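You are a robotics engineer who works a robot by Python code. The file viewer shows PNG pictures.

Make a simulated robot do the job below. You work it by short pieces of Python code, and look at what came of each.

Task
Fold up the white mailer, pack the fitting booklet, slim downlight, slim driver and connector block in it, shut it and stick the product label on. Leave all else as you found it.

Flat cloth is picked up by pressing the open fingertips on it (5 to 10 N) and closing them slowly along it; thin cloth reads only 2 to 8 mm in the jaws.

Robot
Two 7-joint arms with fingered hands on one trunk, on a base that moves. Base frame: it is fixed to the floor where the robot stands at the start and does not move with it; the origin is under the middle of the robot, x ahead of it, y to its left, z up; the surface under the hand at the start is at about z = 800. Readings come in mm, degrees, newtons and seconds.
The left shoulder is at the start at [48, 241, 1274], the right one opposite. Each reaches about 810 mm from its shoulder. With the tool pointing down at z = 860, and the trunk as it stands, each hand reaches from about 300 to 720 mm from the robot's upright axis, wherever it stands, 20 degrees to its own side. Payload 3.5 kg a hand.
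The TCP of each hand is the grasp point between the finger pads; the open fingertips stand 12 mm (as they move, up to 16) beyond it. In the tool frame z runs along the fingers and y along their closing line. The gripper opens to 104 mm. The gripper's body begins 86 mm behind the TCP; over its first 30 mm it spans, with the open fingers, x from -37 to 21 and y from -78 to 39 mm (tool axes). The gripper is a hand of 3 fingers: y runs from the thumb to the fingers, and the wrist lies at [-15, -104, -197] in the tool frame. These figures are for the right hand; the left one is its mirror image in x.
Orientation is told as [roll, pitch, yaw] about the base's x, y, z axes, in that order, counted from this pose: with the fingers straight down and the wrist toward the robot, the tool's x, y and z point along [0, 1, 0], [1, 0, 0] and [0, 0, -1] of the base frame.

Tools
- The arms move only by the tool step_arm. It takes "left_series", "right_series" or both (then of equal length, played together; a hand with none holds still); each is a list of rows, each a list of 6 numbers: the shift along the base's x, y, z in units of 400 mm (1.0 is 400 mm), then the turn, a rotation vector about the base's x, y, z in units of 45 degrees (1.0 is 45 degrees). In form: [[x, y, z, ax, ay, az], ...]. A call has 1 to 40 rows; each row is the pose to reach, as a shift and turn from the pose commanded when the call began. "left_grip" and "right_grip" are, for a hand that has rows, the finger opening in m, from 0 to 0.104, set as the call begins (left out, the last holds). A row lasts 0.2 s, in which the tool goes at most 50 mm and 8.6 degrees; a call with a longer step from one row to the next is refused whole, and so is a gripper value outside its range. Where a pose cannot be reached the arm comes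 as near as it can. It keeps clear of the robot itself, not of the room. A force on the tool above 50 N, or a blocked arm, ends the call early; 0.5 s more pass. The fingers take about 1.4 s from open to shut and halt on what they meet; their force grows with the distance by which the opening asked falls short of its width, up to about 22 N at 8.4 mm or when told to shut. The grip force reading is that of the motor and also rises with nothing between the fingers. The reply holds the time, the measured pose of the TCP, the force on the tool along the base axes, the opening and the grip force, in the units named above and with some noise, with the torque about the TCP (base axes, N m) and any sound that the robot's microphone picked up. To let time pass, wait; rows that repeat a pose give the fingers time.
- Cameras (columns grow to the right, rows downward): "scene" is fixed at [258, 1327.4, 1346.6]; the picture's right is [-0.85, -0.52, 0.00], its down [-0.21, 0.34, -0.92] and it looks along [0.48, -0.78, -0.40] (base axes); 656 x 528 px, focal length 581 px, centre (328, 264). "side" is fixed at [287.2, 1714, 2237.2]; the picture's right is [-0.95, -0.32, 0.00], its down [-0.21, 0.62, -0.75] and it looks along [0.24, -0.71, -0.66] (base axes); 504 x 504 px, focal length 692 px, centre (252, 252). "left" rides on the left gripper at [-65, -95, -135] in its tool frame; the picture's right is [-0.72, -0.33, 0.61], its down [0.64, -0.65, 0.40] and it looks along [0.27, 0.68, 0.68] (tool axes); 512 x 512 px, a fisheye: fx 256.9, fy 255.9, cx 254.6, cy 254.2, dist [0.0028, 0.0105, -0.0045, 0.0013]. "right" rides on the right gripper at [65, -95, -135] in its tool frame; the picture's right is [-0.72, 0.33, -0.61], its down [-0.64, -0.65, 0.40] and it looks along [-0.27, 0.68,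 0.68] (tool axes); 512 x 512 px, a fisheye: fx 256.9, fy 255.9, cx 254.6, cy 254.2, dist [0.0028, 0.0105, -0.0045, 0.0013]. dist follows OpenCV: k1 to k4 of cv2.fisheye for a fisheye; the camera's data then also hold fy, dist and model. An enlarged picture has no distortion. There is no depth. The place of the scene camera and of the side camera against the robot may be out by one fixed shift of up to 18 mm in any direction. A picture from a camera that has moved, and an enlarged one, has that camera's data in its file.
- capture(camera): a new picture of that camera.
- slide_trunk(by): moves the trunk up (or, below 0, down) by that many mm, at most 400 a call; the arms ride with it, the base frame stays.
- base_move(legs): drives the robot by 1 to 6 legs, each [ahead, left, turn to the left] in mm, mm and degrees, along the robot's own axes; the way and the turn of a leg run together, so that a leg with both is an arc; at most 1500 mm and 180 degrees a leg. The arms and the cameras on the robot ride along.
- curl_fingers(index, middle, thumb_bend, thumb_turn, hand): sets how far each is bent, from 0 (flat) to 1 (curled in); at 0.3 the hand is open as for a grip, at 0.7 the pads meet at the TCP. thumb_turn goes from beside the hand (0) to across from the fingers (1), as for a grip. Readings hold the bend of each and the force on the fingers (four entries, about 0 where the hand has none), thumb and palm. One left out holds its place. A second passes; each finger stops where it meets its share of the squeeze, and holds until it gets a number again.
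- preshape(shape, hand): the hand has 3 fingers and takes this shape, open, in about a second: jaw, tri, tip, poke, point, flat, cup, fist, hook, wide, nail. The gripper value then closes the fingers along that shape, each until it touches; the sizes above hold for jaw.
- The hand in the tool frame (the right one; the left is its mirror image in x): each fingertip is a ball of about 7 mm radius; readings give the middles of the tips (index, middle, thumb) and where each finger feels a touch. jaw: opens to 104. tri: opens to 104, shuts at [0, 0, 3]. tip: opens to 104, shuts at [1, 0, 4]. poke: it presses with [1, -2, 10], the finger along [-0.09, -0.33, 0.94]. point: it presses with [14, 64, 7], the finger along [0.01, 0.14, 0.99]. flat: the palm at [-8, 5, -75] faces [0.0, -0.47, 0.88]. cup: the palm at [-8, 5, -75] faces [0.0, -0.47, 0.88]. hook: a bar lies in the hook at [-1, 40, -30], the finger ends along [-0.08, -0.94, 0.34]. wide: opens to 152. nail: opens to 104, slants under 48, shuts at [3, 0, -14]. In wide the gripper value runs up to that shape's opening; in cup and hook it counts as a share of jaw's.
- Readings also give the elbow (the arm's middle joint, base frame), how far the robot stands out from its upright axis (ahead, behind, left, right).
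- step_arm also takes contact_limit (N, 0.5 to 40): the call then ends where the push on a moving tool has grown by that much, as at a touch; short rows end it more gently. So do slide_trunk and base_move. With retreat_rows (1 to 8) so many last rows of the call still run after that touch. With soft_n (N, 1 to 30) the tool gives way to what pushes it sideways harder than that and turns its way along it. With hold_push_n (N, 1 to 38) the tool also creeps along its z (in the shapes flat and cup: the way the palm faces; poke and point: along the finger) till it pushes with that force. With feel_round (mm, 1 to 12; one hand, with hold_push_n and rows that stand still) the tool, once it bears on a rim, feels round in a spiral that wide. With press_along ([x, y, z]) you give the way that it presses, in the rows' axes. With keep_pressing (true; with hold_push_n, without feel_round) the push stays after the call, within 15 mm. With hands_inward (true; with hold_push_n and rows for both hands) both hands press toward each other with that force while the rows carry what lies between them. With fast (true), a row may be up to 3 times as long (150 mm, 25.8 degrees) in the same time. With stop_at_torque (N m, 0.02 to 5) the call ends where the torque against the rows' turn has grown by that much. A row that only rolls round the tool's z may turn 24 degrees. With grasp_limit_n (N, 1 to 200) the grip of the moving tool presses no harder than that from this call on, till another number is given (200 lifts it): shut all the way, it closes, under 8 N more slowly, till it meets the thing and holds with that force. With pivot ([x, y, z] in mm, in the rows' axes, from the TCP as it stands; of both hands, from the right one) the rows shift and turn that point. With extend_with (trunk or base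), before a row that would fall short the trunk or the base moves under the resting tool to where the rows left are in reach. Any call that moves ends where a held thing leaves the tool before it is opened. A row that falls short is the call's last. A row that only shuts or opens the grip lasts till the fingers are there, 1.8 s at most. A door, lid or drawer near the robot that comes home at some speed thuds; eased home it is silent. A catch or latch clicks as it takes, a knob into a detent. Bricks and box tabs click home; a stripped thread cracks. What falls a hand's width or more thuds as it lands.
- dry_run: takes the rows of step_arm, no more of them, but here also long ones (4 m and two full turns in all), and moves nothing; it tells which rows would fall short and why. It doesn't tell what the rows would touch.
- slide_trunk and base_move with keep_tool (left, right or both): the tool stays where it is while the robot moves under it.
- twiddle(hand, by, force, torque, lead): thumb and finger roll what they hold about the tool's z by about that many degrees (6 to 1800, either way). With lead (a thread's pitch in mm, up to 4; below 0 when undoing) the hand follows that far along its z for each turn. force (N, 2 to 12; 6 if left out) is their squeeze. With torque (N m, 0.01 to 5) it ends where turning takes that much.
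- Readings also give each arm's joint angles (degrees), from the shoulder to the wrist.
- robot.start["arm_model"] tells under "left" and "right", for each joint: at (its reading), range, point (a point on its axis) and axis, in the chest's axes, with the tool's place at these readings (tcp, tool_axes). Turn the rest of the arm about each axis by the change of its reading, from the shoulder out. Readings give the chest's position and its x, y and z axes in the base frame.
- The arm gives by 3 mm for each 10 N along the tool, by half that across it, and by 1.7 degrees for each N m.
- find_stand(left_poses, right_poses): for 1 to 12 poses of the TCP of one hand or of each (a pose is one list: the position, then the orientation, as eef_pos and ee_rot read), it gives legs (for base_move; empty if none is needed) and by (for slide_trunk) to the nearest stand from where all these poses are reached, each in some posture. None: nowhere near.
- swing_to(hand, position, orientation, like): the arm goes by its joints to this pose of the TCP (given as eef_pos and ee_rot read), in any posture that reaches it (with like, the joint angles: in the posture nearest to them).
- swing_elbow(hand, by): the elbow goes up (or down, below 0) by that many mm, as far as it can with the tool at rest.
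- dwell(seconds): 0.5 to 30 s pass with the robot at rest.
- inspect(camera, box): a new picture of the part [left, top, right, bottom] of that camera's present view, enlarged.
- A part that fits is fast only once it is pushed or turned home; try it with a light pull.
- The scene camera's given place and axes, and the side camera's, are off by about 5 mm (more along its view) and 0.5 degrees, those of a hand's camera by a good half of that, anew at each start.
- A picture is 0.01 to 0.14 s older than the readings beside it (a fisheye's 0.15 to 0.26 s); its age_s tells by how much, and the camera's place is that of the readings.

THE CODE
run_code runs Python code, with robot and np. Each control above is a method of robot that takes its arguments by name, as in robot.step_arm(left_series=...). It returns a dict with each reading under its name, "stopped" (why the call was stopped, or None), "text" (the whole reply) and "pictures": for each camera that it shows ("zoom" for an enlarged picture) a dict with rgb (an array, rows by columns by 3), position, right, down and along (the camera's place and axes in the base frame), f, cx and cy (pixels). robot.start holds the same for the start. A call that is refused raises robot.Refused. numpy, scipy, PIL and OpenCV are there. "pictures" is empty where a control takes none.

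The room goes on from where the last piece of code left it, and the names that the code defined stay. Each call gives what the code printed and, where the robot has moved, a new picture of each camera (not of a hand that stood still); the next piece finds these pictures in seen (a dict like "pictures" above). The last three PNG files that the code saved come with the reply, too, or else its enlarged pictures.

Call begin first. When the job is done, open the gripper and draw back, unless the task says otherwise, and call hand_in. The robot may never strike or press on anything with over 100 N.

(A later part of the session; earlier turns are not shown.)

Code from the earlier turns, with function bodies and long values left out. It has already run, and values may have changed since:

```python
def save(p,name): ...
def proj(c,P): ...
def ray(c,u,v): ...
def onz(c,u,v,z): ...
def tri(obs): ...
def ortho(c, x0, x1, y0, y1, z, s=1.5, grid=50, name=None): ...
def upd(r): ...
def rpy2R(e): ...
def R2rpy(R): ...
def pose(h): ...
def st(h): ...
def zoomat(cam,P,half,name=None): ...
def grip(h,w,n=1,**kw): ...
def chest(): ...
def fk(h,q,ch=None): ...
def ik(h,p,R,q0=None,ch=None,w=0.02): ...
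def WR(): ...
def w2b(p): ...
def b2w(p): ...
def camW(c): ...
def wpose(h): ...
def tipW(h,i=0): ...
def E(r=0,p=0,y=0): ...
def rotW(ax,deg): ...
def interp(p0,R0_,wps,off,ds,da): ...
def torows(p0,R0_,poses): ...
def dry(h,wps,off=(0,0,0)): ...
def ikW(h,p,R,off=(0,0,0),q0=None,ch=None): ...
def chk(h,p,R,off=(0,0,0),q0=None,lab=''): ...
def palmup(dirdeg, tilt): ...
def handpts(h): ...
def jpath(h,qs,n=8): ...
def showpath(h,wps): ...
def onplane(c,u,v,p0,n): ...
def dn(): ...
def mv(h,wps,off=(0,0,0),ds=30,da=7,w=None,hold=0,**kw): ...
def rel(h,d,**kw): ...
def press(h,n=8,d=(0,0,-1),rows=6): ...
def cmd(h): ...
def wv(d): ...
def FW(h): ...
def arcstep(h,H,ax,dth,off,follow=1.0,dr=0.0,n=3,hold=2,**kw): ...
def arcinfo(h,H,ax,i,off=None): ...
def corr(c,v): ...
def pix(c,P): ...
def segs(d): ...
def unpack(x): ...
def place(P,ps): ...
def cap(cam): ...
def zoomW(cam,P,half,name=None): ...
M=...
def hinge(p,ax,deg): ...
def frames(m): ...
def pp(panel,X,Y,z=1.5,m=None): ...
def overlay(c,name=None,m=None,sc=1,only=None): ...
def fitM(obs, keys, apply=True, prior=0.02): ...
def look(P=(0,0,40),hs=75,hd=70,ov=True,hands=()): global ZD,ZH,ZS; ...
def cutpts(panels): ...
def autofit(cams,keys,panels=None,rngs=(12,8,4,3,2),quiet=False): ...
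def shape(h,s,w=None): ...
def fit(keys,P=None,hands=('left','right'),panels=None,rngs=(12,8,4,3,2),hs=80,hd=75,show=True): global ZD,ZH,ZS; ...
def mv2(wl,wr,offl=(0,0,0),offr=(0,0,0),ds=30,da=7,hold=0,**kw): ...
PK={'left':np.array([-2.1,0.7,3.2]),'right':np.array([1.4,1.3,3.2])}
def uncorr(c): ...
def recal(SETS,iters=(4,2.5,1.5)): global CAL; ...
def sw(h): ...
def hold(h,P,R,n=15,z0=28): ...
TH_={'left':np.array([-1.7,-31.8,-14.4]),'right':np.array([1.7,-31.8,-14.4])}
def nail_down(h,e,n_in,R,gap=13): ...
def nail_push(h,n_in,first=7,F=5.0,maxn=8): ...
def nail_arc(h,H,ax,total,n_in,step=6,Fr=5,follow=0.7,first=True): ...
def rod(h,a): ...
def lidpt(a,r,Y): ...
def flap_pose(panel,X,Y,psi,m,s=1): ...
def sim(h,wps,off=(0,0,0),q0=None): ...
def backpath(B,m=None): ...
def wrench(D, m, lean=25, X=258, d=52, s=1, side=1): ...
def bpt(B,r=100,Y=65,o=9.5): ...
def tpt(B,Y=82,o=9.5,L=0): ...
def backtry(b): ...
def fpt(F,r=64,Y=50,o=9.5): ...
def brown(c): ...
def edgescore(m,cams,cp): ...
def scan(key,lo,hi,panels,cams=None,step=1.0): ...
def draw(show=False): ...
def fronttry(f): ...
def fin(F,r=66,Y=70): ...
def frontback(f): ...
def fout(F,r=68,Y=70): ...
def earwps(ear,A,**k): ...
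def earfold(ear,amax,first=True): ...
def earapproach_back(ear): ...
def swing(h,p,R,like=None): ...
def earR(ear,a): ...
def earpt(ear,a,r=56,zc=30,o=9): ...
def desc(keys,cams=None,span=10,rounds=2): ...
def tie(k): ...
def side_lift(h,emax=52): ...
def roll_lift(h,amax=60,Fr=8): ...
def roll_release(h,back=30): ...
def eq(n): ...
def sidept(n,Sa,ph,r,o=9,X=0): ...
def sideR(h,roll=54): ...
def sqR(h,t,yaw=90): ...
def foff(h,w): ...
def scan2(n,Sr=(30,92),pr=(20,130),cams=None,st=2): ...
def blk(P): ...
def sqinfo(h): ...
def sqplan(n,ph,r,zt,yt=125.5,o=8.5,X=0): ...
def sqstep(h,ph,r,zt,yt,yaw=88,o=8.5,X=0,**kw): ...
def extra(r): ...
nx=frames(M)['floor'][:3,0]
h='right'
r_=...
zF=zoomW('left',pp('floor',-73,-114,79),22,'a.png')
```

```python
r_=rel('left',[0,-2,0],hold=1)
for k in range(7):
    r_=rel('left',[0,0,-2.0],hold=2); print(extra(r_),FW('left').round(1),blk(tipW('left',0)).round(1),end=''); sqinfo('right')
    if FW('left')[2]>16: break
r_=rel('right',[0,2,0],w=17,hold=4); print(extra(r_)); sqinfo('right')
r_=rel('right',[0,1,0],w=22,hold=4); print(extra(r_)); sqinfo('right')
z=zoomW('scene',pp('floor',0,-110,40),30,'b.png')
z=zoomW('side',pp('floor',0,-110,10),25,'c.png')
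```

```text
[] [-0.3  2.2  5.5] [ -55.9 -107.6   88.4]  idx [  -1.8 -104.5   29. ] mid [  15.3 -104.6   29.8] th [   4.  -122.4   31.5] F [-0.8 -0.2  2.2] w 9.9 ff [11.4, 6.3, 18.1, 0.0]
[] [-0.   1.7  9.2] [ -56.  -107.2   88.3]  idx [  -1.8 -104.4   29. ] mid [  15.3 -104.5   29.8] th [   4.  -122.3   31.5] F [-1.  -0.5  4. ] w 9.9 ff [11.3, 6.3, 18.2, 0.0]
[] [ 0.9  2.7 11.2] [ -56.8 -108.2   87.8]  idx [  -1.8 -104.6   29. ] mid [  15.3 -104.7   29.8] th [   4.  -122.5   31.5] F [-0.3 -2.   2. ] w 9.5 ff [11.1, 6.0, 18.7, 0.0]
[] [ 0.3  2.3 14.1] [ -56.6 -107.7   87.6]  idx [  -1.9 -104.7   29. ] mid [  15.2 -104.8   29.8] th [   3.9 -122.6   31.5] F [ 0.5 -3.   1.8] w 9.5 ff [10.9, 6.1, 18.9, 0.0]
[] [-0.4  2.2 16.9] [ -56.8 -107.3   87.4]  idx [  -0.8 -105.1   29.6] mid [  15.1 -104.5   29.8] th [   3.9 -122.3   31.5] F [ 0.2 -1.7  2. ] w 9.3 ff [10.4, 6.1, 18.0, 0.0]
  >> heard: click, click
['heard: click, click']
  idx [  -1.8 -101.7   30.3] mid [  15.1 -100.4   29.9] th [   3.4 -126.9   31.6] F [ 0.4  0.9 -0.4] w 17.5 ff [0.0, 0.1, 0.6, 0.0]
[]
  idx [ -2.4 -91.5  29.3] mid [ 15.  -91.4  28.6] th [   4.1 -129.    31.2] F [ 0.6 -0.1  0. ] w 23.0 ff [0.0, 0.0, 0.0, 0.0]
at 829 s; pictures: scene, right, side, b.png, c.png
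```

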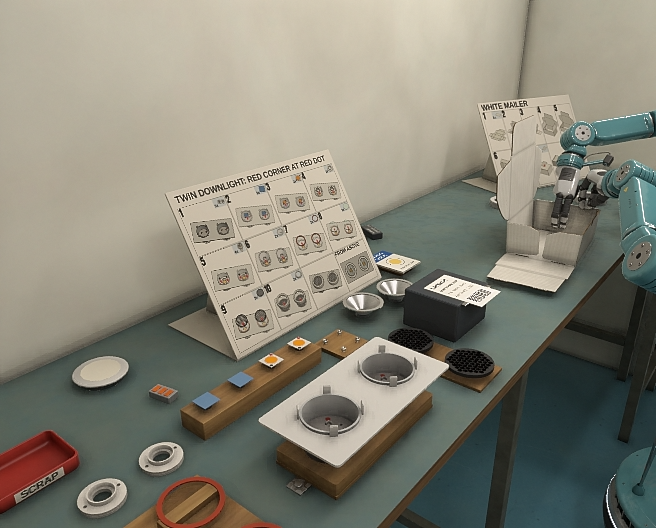

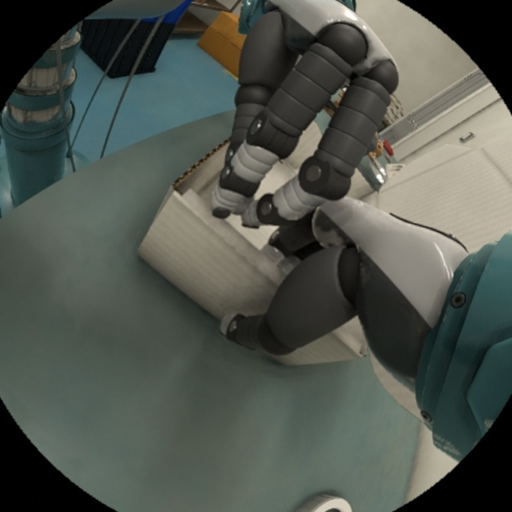

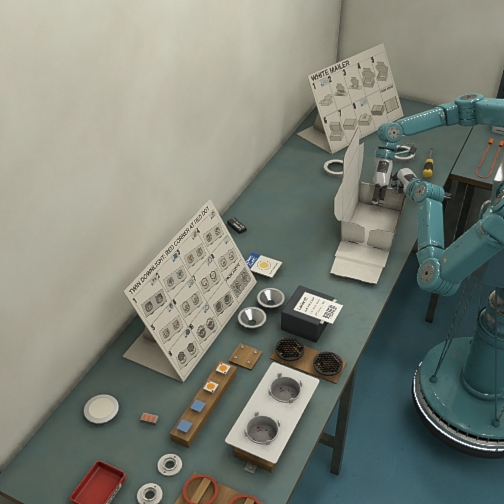

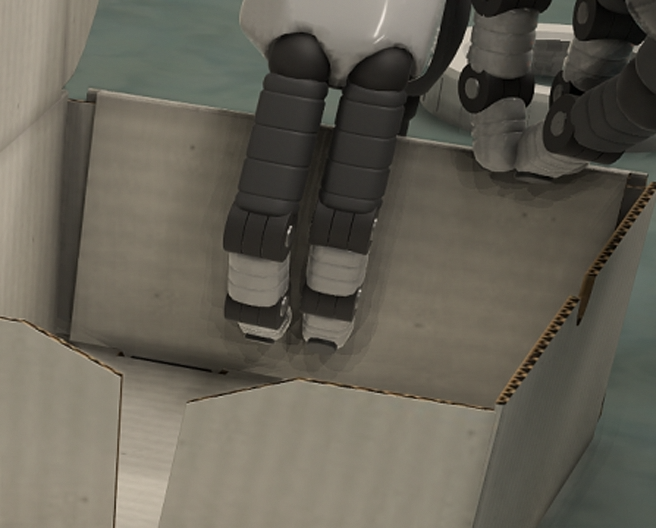

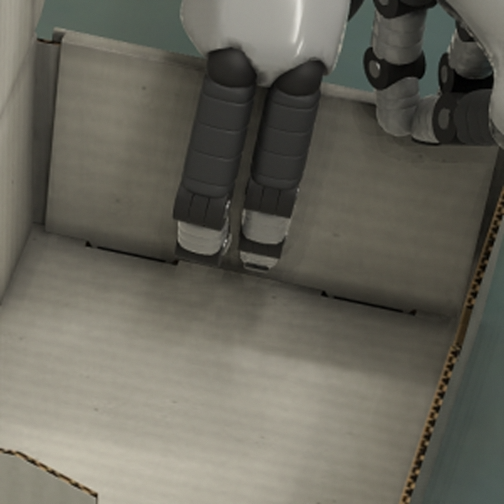

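```python
r_=rel('right',[0,0,0],w=36,hold=2)
r_=rel('left',[0,2,12],ds=1.5); print(extra(r_)); sw('left')
r_=rel('left',[-10,25,25]); 
r_=rel('right',[0,0,90]); print(extra(r_))
M.update(SR=90,aR=85,bR=95)
p,R=cmd('right'); mv('right',[(p+[-10,-50,30],R)])
fit(['x','y','yaw'],P=(-70,20,30),hs=75,hd=60,panels=['SL','bL','eFL','eBL','F'],rngs=(8,5,3,2))
desc(['F','B','L','eFL','eBL','SR'],cams=[ZS,ZD],span=6); draw(True)
```

```text
[]
left [-105.1, -114.6, 92.1] rpy [0.0, -29.1, -45.0] F [0.2, -0.8, 0.2] w 0.0 tips [[-107.4, -121.2, 90.1], [-93.3, -111.6, 90.5], [-103.6, -111.5, 90.7]] ff [0.0, 0.0, 0.0, 0.1] q [33, 10, -59, 112, 2, -53, 27] elb [-336.0, 269.0, 122.0]
[]
{'x': -65.3, 'y': -6.4, 'yaw': 7.1} [71, 64, 10, 13] med 0.31
{'F': 86.2, 'B': 91.3, 'L': 4.0, 'eFL': 87.0, 'eBL': 94.0, 'SR': 81.0}
at 838 s; pictures: scene, right, left, side, a.png, b.png, c.png
```

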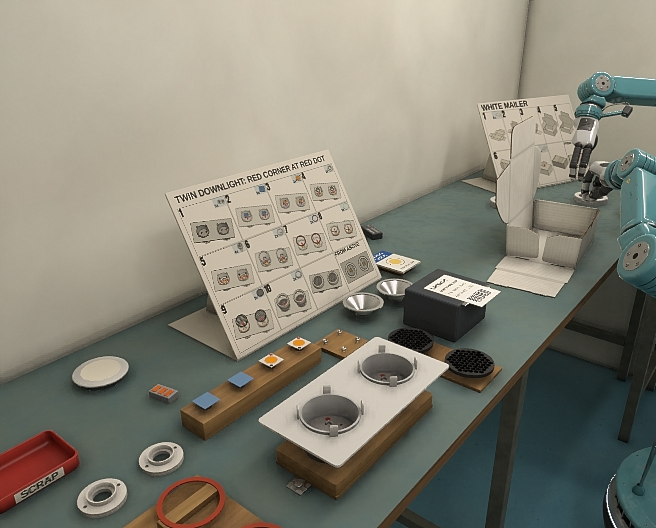

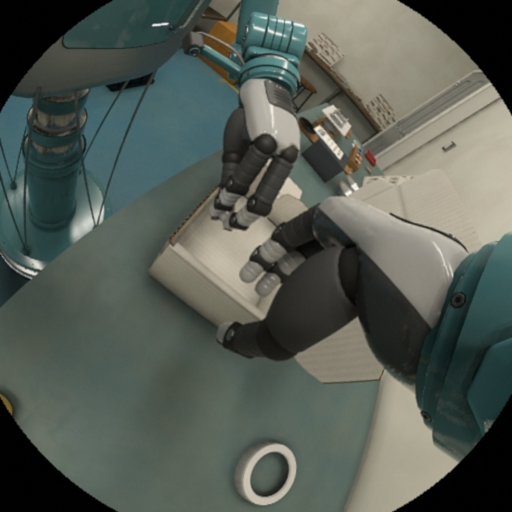

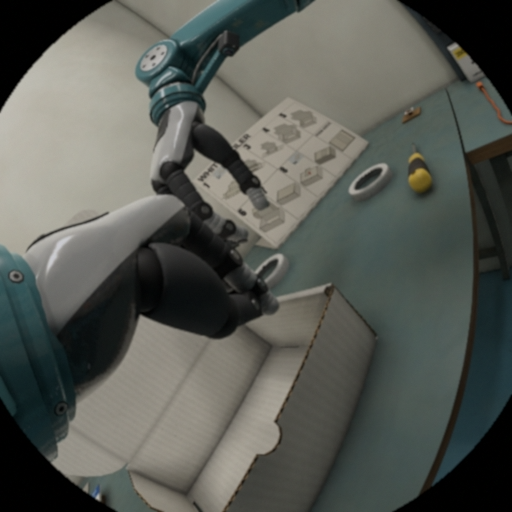

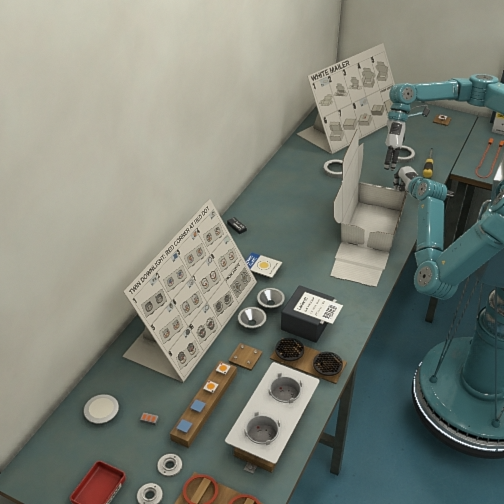

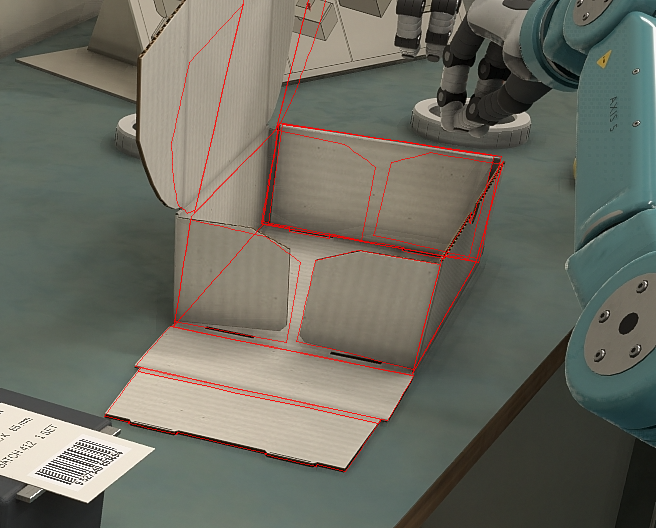

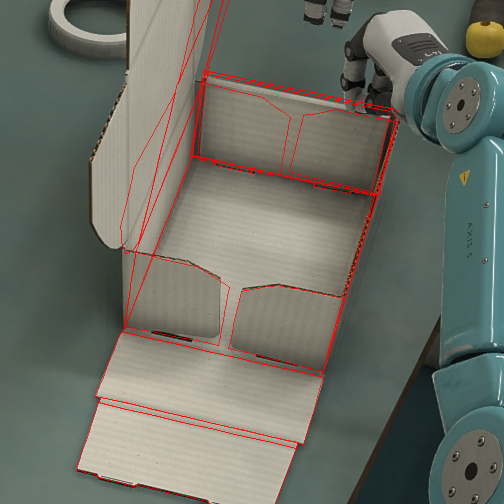

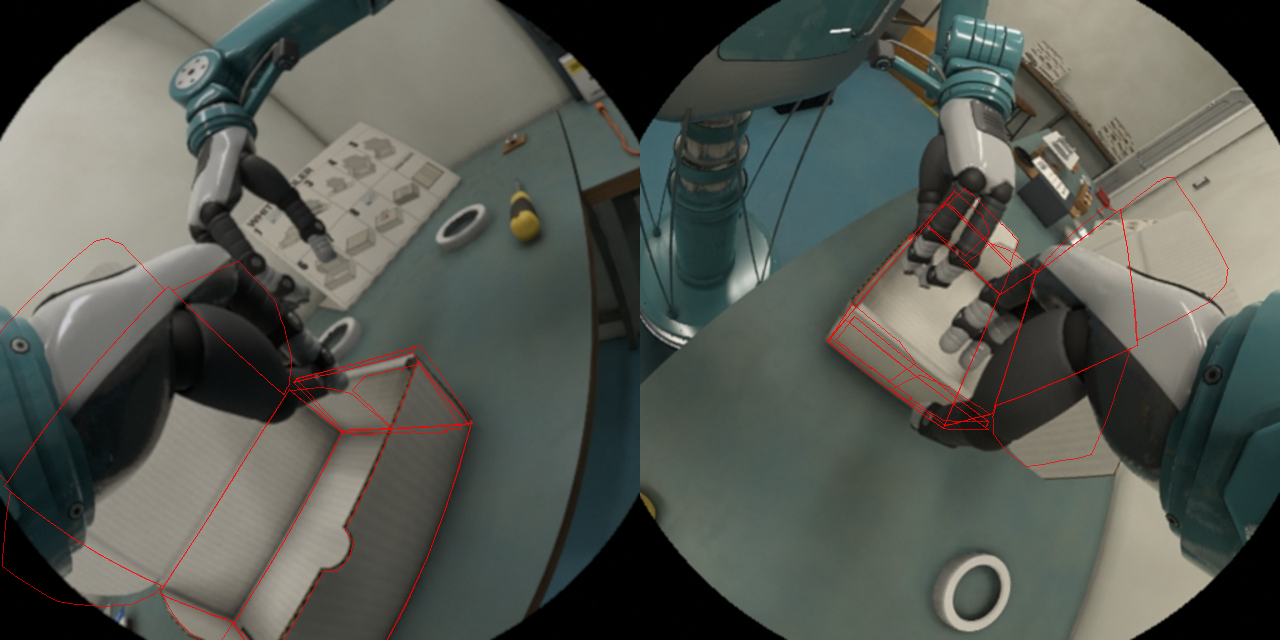

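```python
M.update(B=86,L=-1,SR=90,aR=88,bR=92)
cp=None
scan('B',80,90,['eBL','DL','T','DR'],cams=[ZS,ZD],step=0.5); scan('L',-6,4,['DL','T','DR'],cams=[ZS,ZD],step=0.5); scan('B',80,90,['eBL','DL','T','DR'],cams=[ZS,ZD],step=0.5)
Rn=rotW([0,0,1],M['yaw'])@E(0,-6,-80)
e=pp('bL',0,277); print(e)
sim('left',[([-110,60,140],E(0,-10,-45)),([e[0],e[1]+17,100],Rn),([e[0],e[1]+17,10],Rn)],TH_['left'])
Ph=pp('floor',10,-62); Rh=E(0,0,22+M['yaw'])
sim('right',[([-55,-130,150],E(0,0,60)),([Ph[0],Ph[1],130],Rh),([Ph[0],Ph[1],14],Rh)])
```

```text
B 85.0 score 27.5 median 4.7
L -0.5 score 28.4 median 3.3
B 85.0 score 31.9 median 4.7
[-99.50251408 268.44160597   1.5       ]
[-110   60  140] [  0. -10. -45.] err 0.0 0.0 q [ 46.  28. -47. 122.  38. -76.  19.] elb [-293.  364.  183.] wr [-171.  145.  307.]
[-100.  285.  100.] [  0.  -6. -73.] err 0.0 0.0 q [ 31.  46. -16. 102.  85. -81. -49.] elb [-370.  453.  202.] wr [-110.  378.  274.]
[-100.  285.   10.] [  0.  -6. -73.] err 0.0 0.0 q [ 25.  42. -19.  93.  81. -73. -61.] elb [-384.  435.  176.] wr [-110.  378.  184.]
[ -55 -130  150] [ 0.  0. 60.] err 0.0 0.0 q [ 78.  48. -72. 109.  80. -59.  -3.] elb [-266. -447.  322.] wr [ -94. -228.  347.]
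[-48. -67. 130.] [ 0.  0. 29.] err 0.0 0.0 q [ 72.  34. -72. 113.  46. -74.  46.] elb [-234. -387.  283.] wr [-132. -131.  327.]
[-48. -67.  14.] [ 0.  0. 29.] err 0.0 0.0 q [ 61.  33. -78. 104.  33. -61.  46.] elb [-258. -380.  232.] wr [-132. -131.  211.]
at 838 s; pictures: none, as the robot has not moved
```

```python
mv('left',[([-110,60,145],E(0,-10,-45)),([e[0],e[1]+17,130],Rn)])
shape('left','nail',47)
mv('right',[([-65,-130,150],E(0,0,60))],w=0,grasp_limit_n=200)
mv('right',[([Ph[0],Ph[1],130],Rh)])
hold('right',Ph,Rh,26)
fit(['x','y','yaw'],P=(-80,150,20),hs=75,hd=60,panels=['SL','bL','eFL','eBL','F'],rngs=(5,3,2))
```

```text
STOP: stopped in row 7 (right hand): the force on the tool changed by as much as was asked; the commanded pose now l
right [-44.8, -65.8, 13.7] rpy [0.4, -0.7, 29.2] F [-4.0, -5.7, 24.3] w 0.0 tips [[-45.3, -59.4, 10.8], [-39.1, -74.7, 11.7], [-46.6, -69.7, 11.2]] ff [0.0, 0.0, 0.0, 0.0] q [70, 34, -89, 103, 34, -55, 54] elb [-240.0, -383.0, 264.0]
{'x': -65.3, 'y': -5.4, 'yaw': 7.1} [76, 47, 49, 31] med 0.37
at 853 s; pictures: scene, right, left, side, a.png, b.png, c.png
```

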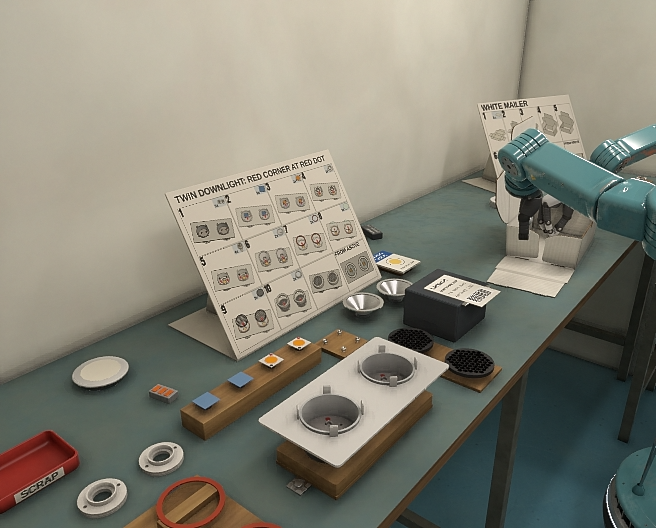

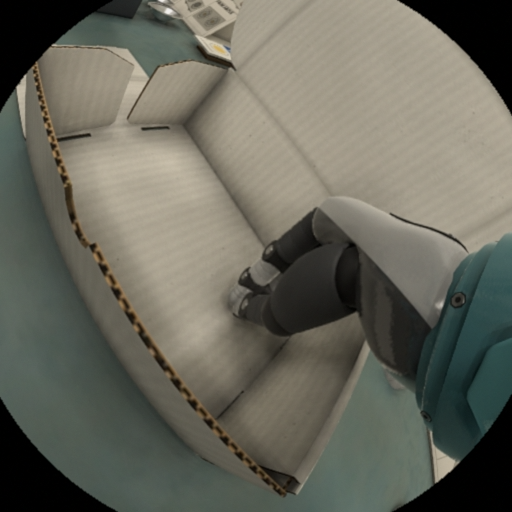

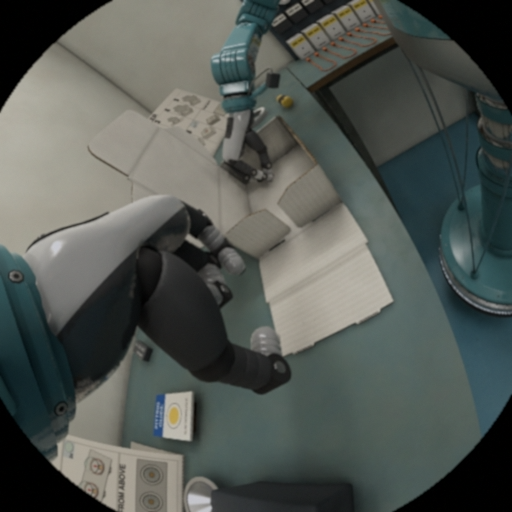

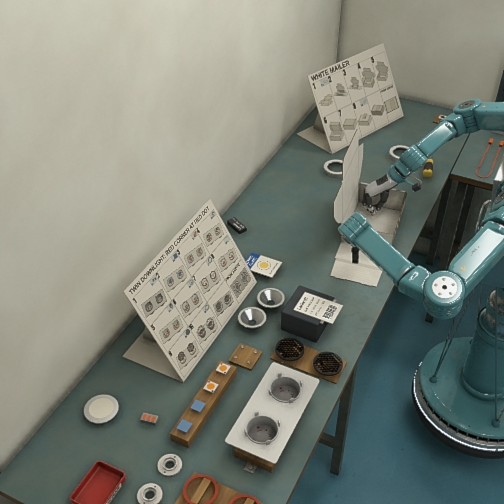

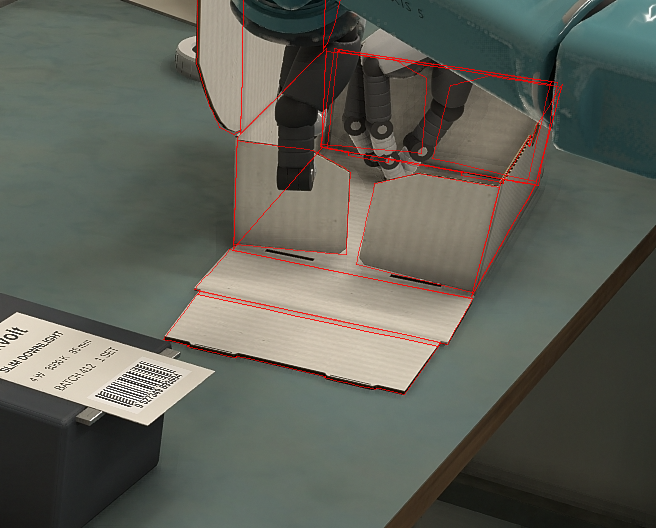

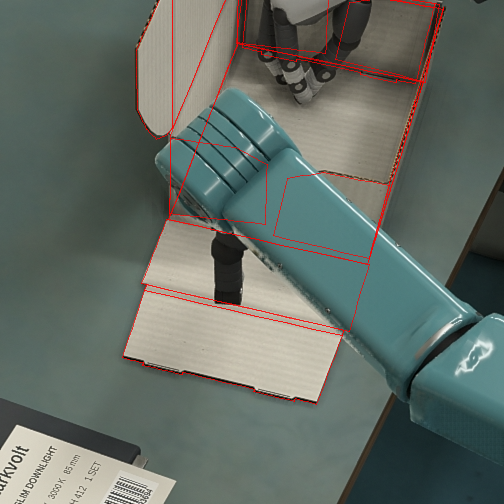

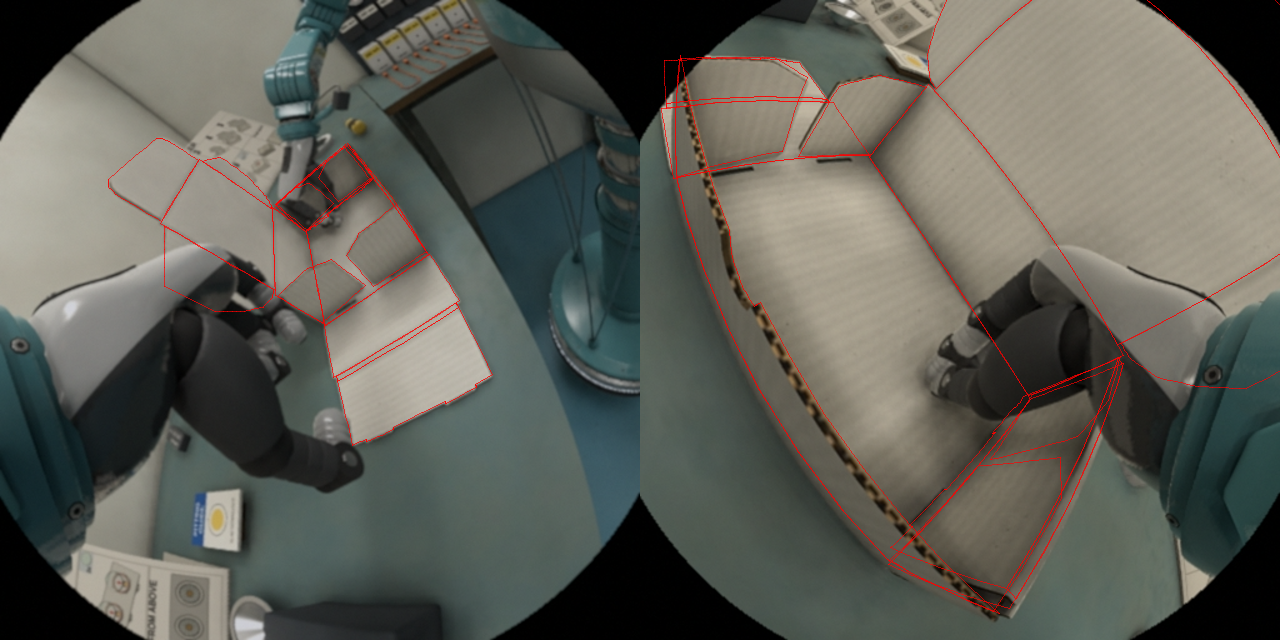

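```python
h='left';n='L'
print(TH_)
n_in=-frames(M)['floor'][:3,1]
nail_down(h,pp('bL',0,277),n_in,Rn,gap=17)
upd(robot.curl_fingers(index=0.9,hand=h)); sw(h)
f=nail_push(h,n_in,first=7); print(f,blk(tipW(h,2)))
z=zoomW('scene',pp('bL',0,277),22,'a.png'); z=zoomW('left',pp('bL',0,277),60,'b.png')
```

```text
{'left': array([ -1.7, -31.8, -14.4]), 'right': array([  1.2, -31. , -15.6])}
STOP: stopped in row 7 (left hand): the force on the tool changed by as much as was asked; the commanded pose now li
left [-90.8, 256.2, -2.7] rpy [0.1, -6.0, -72.7] F [-0.5, 0.5, 2.2] w 47.0 tips [[-83.4, 228.3, 14.9], [-85.5, 266.8, 43.4], [-101.4, 286.9, 8.9]] ff [0.0, 0.0, 2.5, 0.0] q [32, 52, -36, 93, 92, -61, -60] elb [-375.0, 468.0, 214.0]
left [-90.9, 256.1, -2.7] rpy [0.1, -5.7, -72.7] F [0.5, 0.6, 2.7] w 20.8 tips [[-96.3, 253.8, 22.8], [-85.5, 266.4, 43.4], [-101.5, 286.7, 9.0]] ff [0.0, 0.0, 2.5, 0.0] q [32, 52, -36, 93, 92, -61, -60] elb [-375.0, 468.0, 214.0]
left [-90.4, 244.2, -3.0] rpy [0.1, -5.6, -72.7] F [-1.3, 5.2, 3.0] w 14.7 tips [[-101.1, 261.8, 34.7], [-85.0, 254.4, 43.1], [-101.1, 275.6, 7.5]] ff [0.1, 0.0, 7.4, 0.1] q [33, 51, -37, 94, 90, -60, -58] elb [-374.0, 467.0, 214.0]
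5.296114402141 [ -0.6429978  283.30620539   7.51055222]
at 865 s; pictures: scene, left, side, a.png, b.png
```

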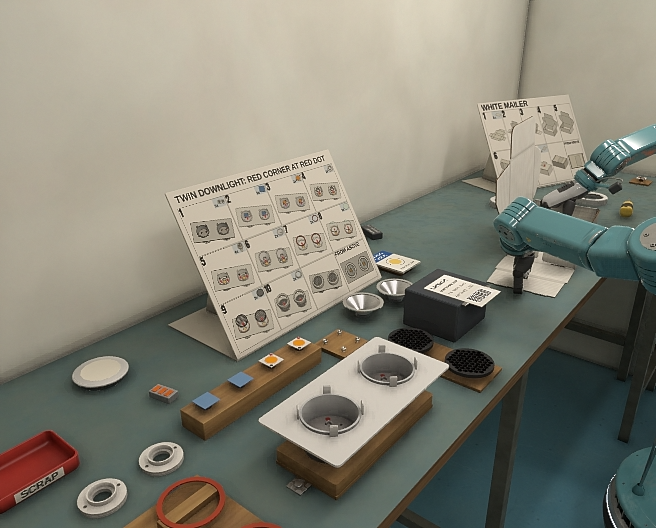

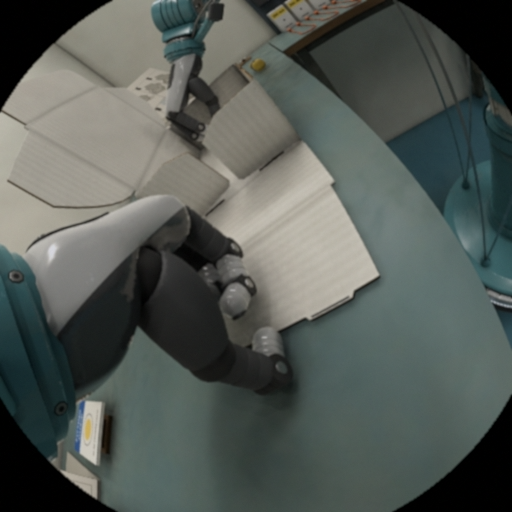

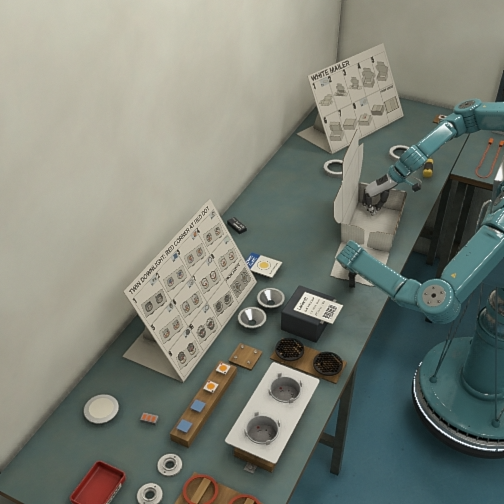

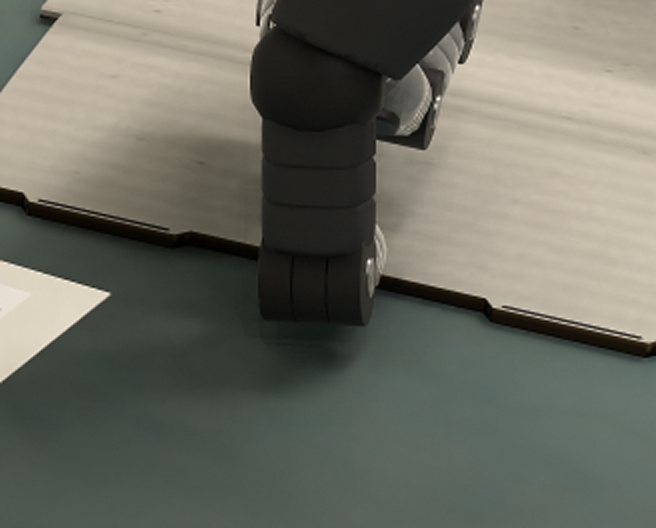

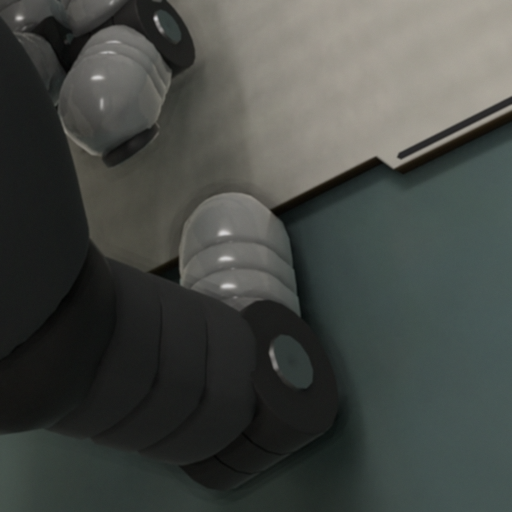

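```python
rel(h,n_in*1.0,ds=1,hold=3); sw(h)
ok=roll_lift(h); print(ok); sw(h)
z=zoomW('scene',pp('floor',0,220,30),40,'a.png')
```

```text
left [-90.7, 245.3, -2.5] rpy [0.1, -5.6, -72.7] F [-2.6, 5.9, 5.4] w 15.2 tips [[-101.4, 262.9, 35.2], [-85.3, 255.5, 43.6], [-101.3, 276.7, 8.0]] ff [0.0, 0.0, 7.6, 0.0] q [33, 51, -37, 94, 90, -60, -58] elb [-374.0, 467.0, 214.0]
tip [-100.5  274.8    8.4] r 85.2 elev 5 Fr 6.1 Ft 1.5 Fa -0.2 ff [0.1, 0.0, 0.1, 0.0, 7.0, 0.0]
tip [-99.5 276.    8.6] r 86.3 elev 5 Fr 7.3 Ft -1.1 Fa -1.1 ff [0.0, 0.1, 0.0, 0.1, 7.2, 0.1]
tip [-100.   274.6   13.9] r 85.6 elev 8 Fr 7.5 Ft -0.4 Fa -0.7 ff [0.1, 0.1, 0.0, 0.0, 7.5, 0.0]
tip [-101.1  272.9   20. ] r 85.2 elev 13 Fr 6.7 Ft -1.8 Fa 0.8 ff [0.0, 0.0, 0.1, 0.1, 7.2, 0.0]
tip [-100.7  272.3   26.6] r 86.2 elev 17 Fr 7.7 Ft -0.6 Fa -0.5 ff [0.0, 0.1, 0.0, 0.0, 7.3, 0.0]
tip [-99.5 268.9  32.9] r 84.9 elev 22 Fr 7.8 Ft -0.9 Fa 0.1 ff [0.0, 0.0, 0.1, 0.0, 7.9, 0.1]
tip [-99.6 266.4  39.7] r 85.5 elev 27 Fr 10.1 Ft -1.8 Fa -0.8 ff [0.0, 0.0, 0.1, 0.0, 8.9, 0.1]
tip [-98.2 262.7  47.2] r 85.8 elev 32 Fr 7.5 Ft -2.3 Fa -0.4 ff [0.1, 0.0, 0.0, 0.1, 7.3, 0.1]
tip [-97.6 258.2  53. ] r 85.4 elev 37 Fr 8.9 Ft -2.7 Fa 0.7 ff [0.0, 0.0, 0.0, 0.0, 8.3, 0.0]
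tip [-98.1 253.9  59. ] r 86.0 elev 42 Fr 7.7 Ft -2.6 Fa -0.1 ff [0.0, 0.1, 0.0, 0.1, 8.5, 0.1]
tip [-96.5 249.7  64.6] r 86.7 elev 47 Fr 9.2 Ft -1.6 Fa -0.8 ff [0.1, 0.0, 0.0, 0.1, 9.4, 0.0]
tip [-96.5 244.7  69. ] r 86.8 elev 51 Fr 7.8 Ft -1.7 Fa -0.9 ff [0.0, 0.0, 0.0, 0.0, 8.3, 0.0]
tip [-95.9 237.2  75.7] r 87.8 elev 58 Fr 8.0 Ft -1.9 Fa -0.1 ff [0.0, 0.0, 0.1, 0.0, 7.7, 0.0]
tip [-95.1 230.   78. ] r 86.3 elev 63 Fr 8.3 Ft -1.3 Fa -0.2 ff [0.0, 0.0, 0.0, 0.0, 8.9, 0.1]
True
left [-85.7, 216.0, 44.0] rpy [11.0, 44.4, -68.4] F [-0.9, 4.9, 6.8] w 17.1 tips [[-91.7, 197.6, 82.4], [-75.2, 187.2, 80.4], [-95.1, 230.0, 78.0]] ff [0.0, 0.0, 8.9, 0.1] q [60, 30, -63, 98, 48, -104, -21] elb [-253.0, 371.0, 229.0]
at 882 s; pictures: scene, left, side, a.png
```

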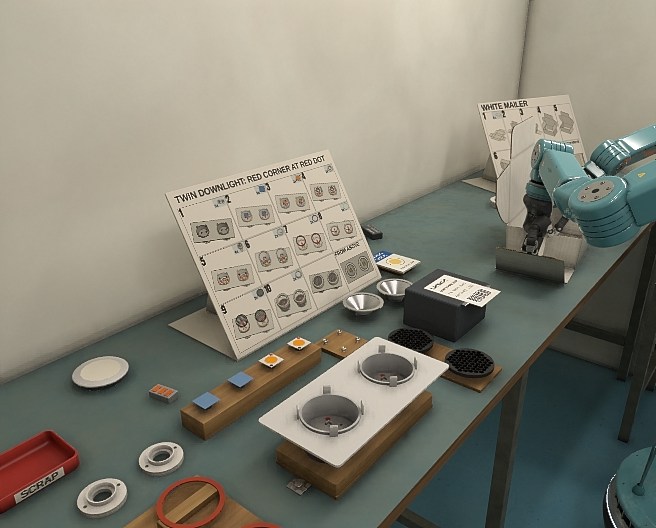

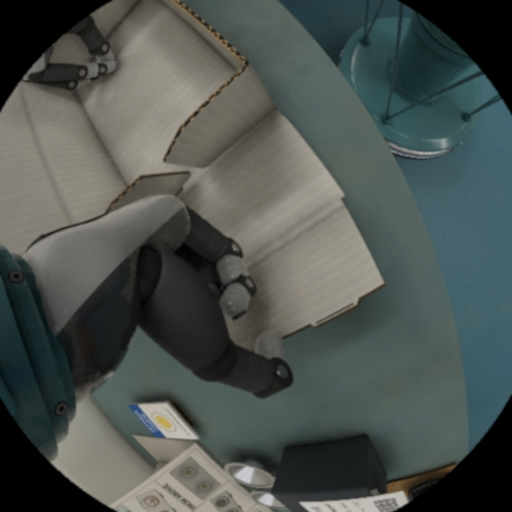

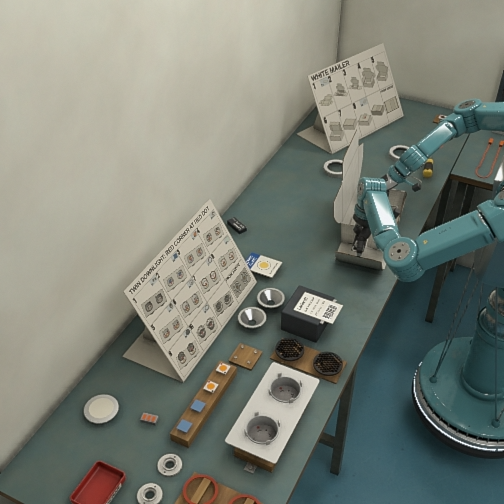

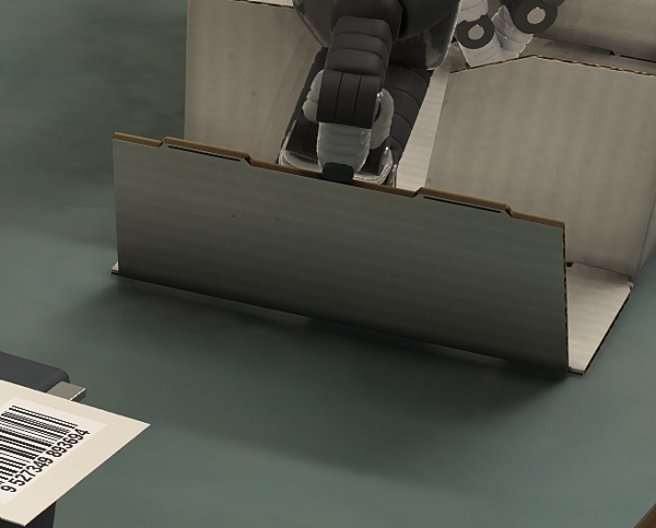

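```python
roll_release(h,30); sw(h)
rel(h,[0,10,30])
M.update(aL=14,bL=14,SL=0)
fit([],P=(-90,200,20),hs=50,hd=50)
scan2('L',(0,6),(10,45),st=1); draw(True)
# plan of the rod push
def sideR2(h,roll,yaw):
    s=1 if h=='left' else -1; return rotW([0,0,1],M['yaw']-s*yaw)@rod(h,roll)
for roll,yaw in[(54,22),(48,15),(42,15)]:
    R=sideR2(h,roll,yaw); P=pp('floor',0,290,14); tcp=P-R@PK[h]
    print(roll,yaw,'cam',(tcp+R@[-65,-95,-135]).round(0),'thumbbase',(tcp+R@[0,-55,-85]).round(0)); chk(h,P,R,PK[h])
```

```text
tip [-96.3 242.   70.3] r 86.2 elev 53 Fr 7.0 Ft -1.3 Fa -0.2 ff [0.0, 0.1, 0.1, 0.0, 7.5, 0.0]
tip [-98.1 253.1  59.8] r 85.9 elev 43 Fr 6.2 Ft -0.3 Fa 0.4 ff [0.0, 0.0, 0.0, 0.1, 6.9, 0.1]
tip [-99.1 263.   48.4] r 86.7 elev 33 Fr 6.6 Ft -1.0 Fa -1.2 ff [0.1, 0.1, 0.0, 0.1, 7.7, 0.0]
left [-90.8, 255.8, 53.6] rpy [4.0, 16.2, -72.5] F [0.7, -0.4, -0.6] w 14.2 tips [[-99.5, 258.0, 95.6], [-83.1, 248.1, 99.9], [-101.2, 280.2, 76.1]] ff [0.0, 0.0, 0.1, 0.0] q [47, 50, -45, 105, 70, -80, -34] elb [-327.0, 461.0, 239.0]
(np.float64(40.79590050062276), np.float64(0.0), np.float64(29.0))
54 22 cam [-175.  379.  146.] thumbbase [-137.  367.   64.]
 left err 0.0 0.0 q [ 13.  45.  -9.  80. 108. -63. -18.] elbow [-432.  450.  175.] wrist [-159.  476.  118.]
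48 15 cam [-188.  355.  153.] thumbbase [-147.  356.   71.]
 left err 0.0 0.0 q [  6.  49.  -8.  92. 101. -50.  -8.] elbow [-459.  465.  186.] wrist [-184.  456.  135.]
42 15 cam [-190.  341.  159.] thumbbase [-148.  350.   78.]
 left err 0.0 0.0 q [  7.  57. -16.  97.  99. -41.  -3.] elbow [-454.  489.  217.] wrist [-185.  442.  151.]
at 890 s; pictures: scene, left, side, a.png, b.png, c.png
```

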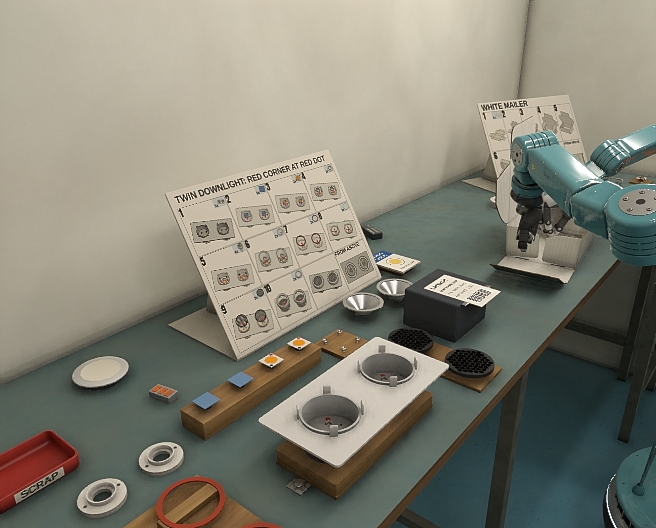

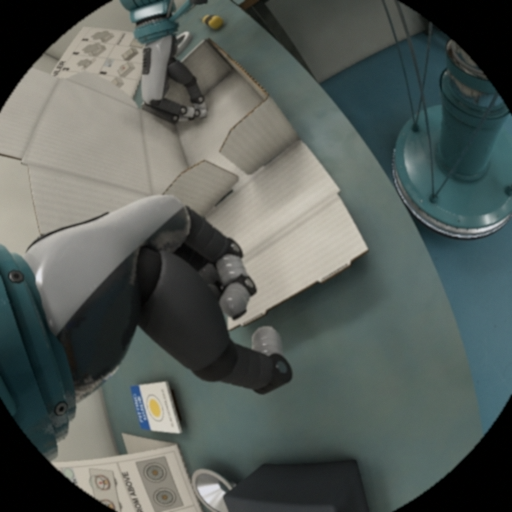

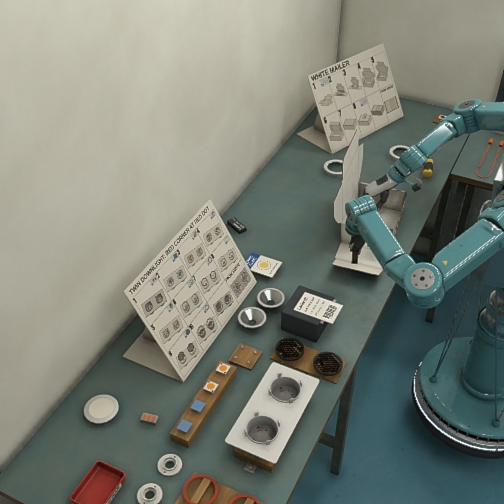

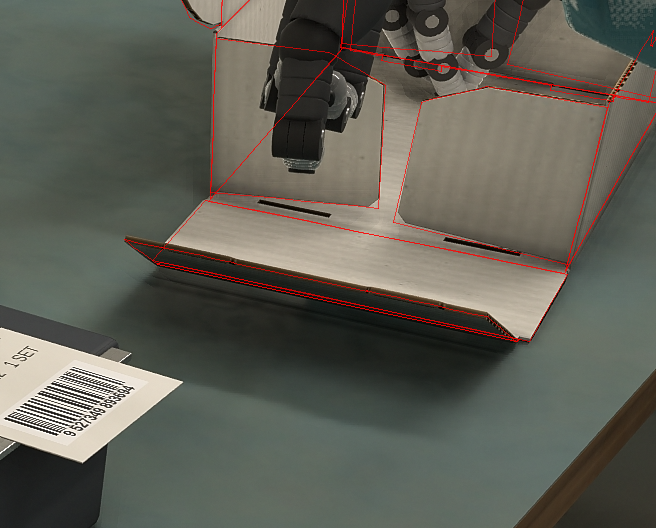

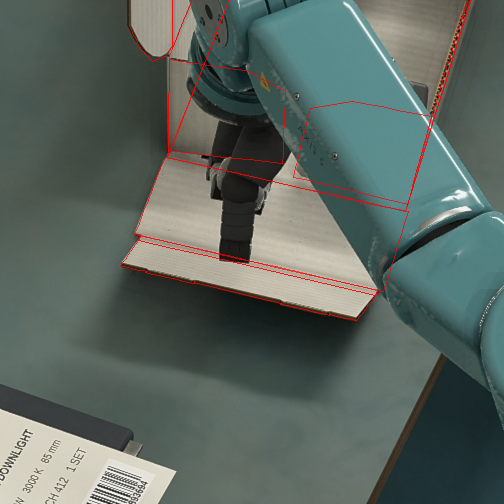

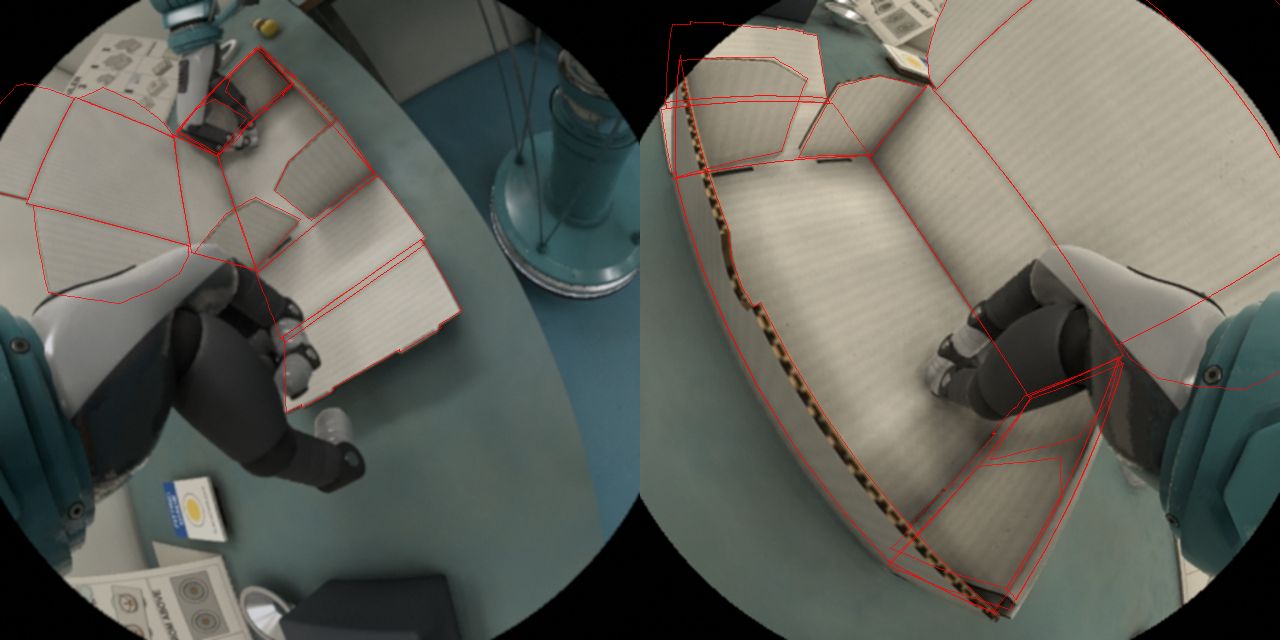

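```python
press('right',20)
R=sideR2(h,50,8); P=pp('floor',0,284,14); tcp=P-R@PK[h]
print('cam',(tcp+R@[-65,-95,-135]).round(0),'thumbbase',(tcp+R@[0,-55,-85]).round(0),'wb',(tcp+R@[15,-72,-153]).round(0)); chk(h,P,R,PK[h])
p,R0=cmd(h); mv(h,[(p+[0,0,30],R0)])
shape(h,'poke')
mv(h,[(pp('floor',0,284,90),R)],off=PK[h]); sw(h)
mv(h,[(pp('floor',0,284,45),R)],off=PK[h],ds=15); sw(h)
z=zoomW('scene',pp('floor',0,380,70),60,'a.png'); z=zoomW('side',pp('floor',0,380,70),50,'b.png')
```

```text
cam [-195.  343.  151.] thumbbase [-155.  346.   69.] wb [-171.  408.  101.]
 left err 0.0 0.0 q [  1.  51.  -8.  97. 101. -40.  -1.] elbow [-475.  471.  193.] wrist [-203.  443.  130.]
left [-100.5, 280.0, 88.2] rpy [-35.6, 46.5, 64.3] F [0.2, -0.4, 0.3] w 0.2 tips [[-99.7, 276.3, 87.8], [-103.3, 322.0, 110.8], [-103.4, 307.5, 119.7]] ff [0.0, 0.1, 0.0, 0.0] q [8, 45, 1, 122, 55, -85, 113] elb [-448.0, 454.0, 177.0]
left [-101.2, 278.4, 45.3] rpy [-35.5, 46.4, 64.2] F [-0.4, -0.7, 0.3] w 0.2 tips [[-100.4, 274.7, 44.9], [-103.8, 320.3, 68.0], [-104.0, 305.8, 76.8]] ff [0.0, 0.1, 0.0, 0.0] q [5, 43, -2, 118, 50, -79, 109] elb [-461.0, 445.0, 163.0]
at 900 s; pictures: scene, left, side, a.png, b.png
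```

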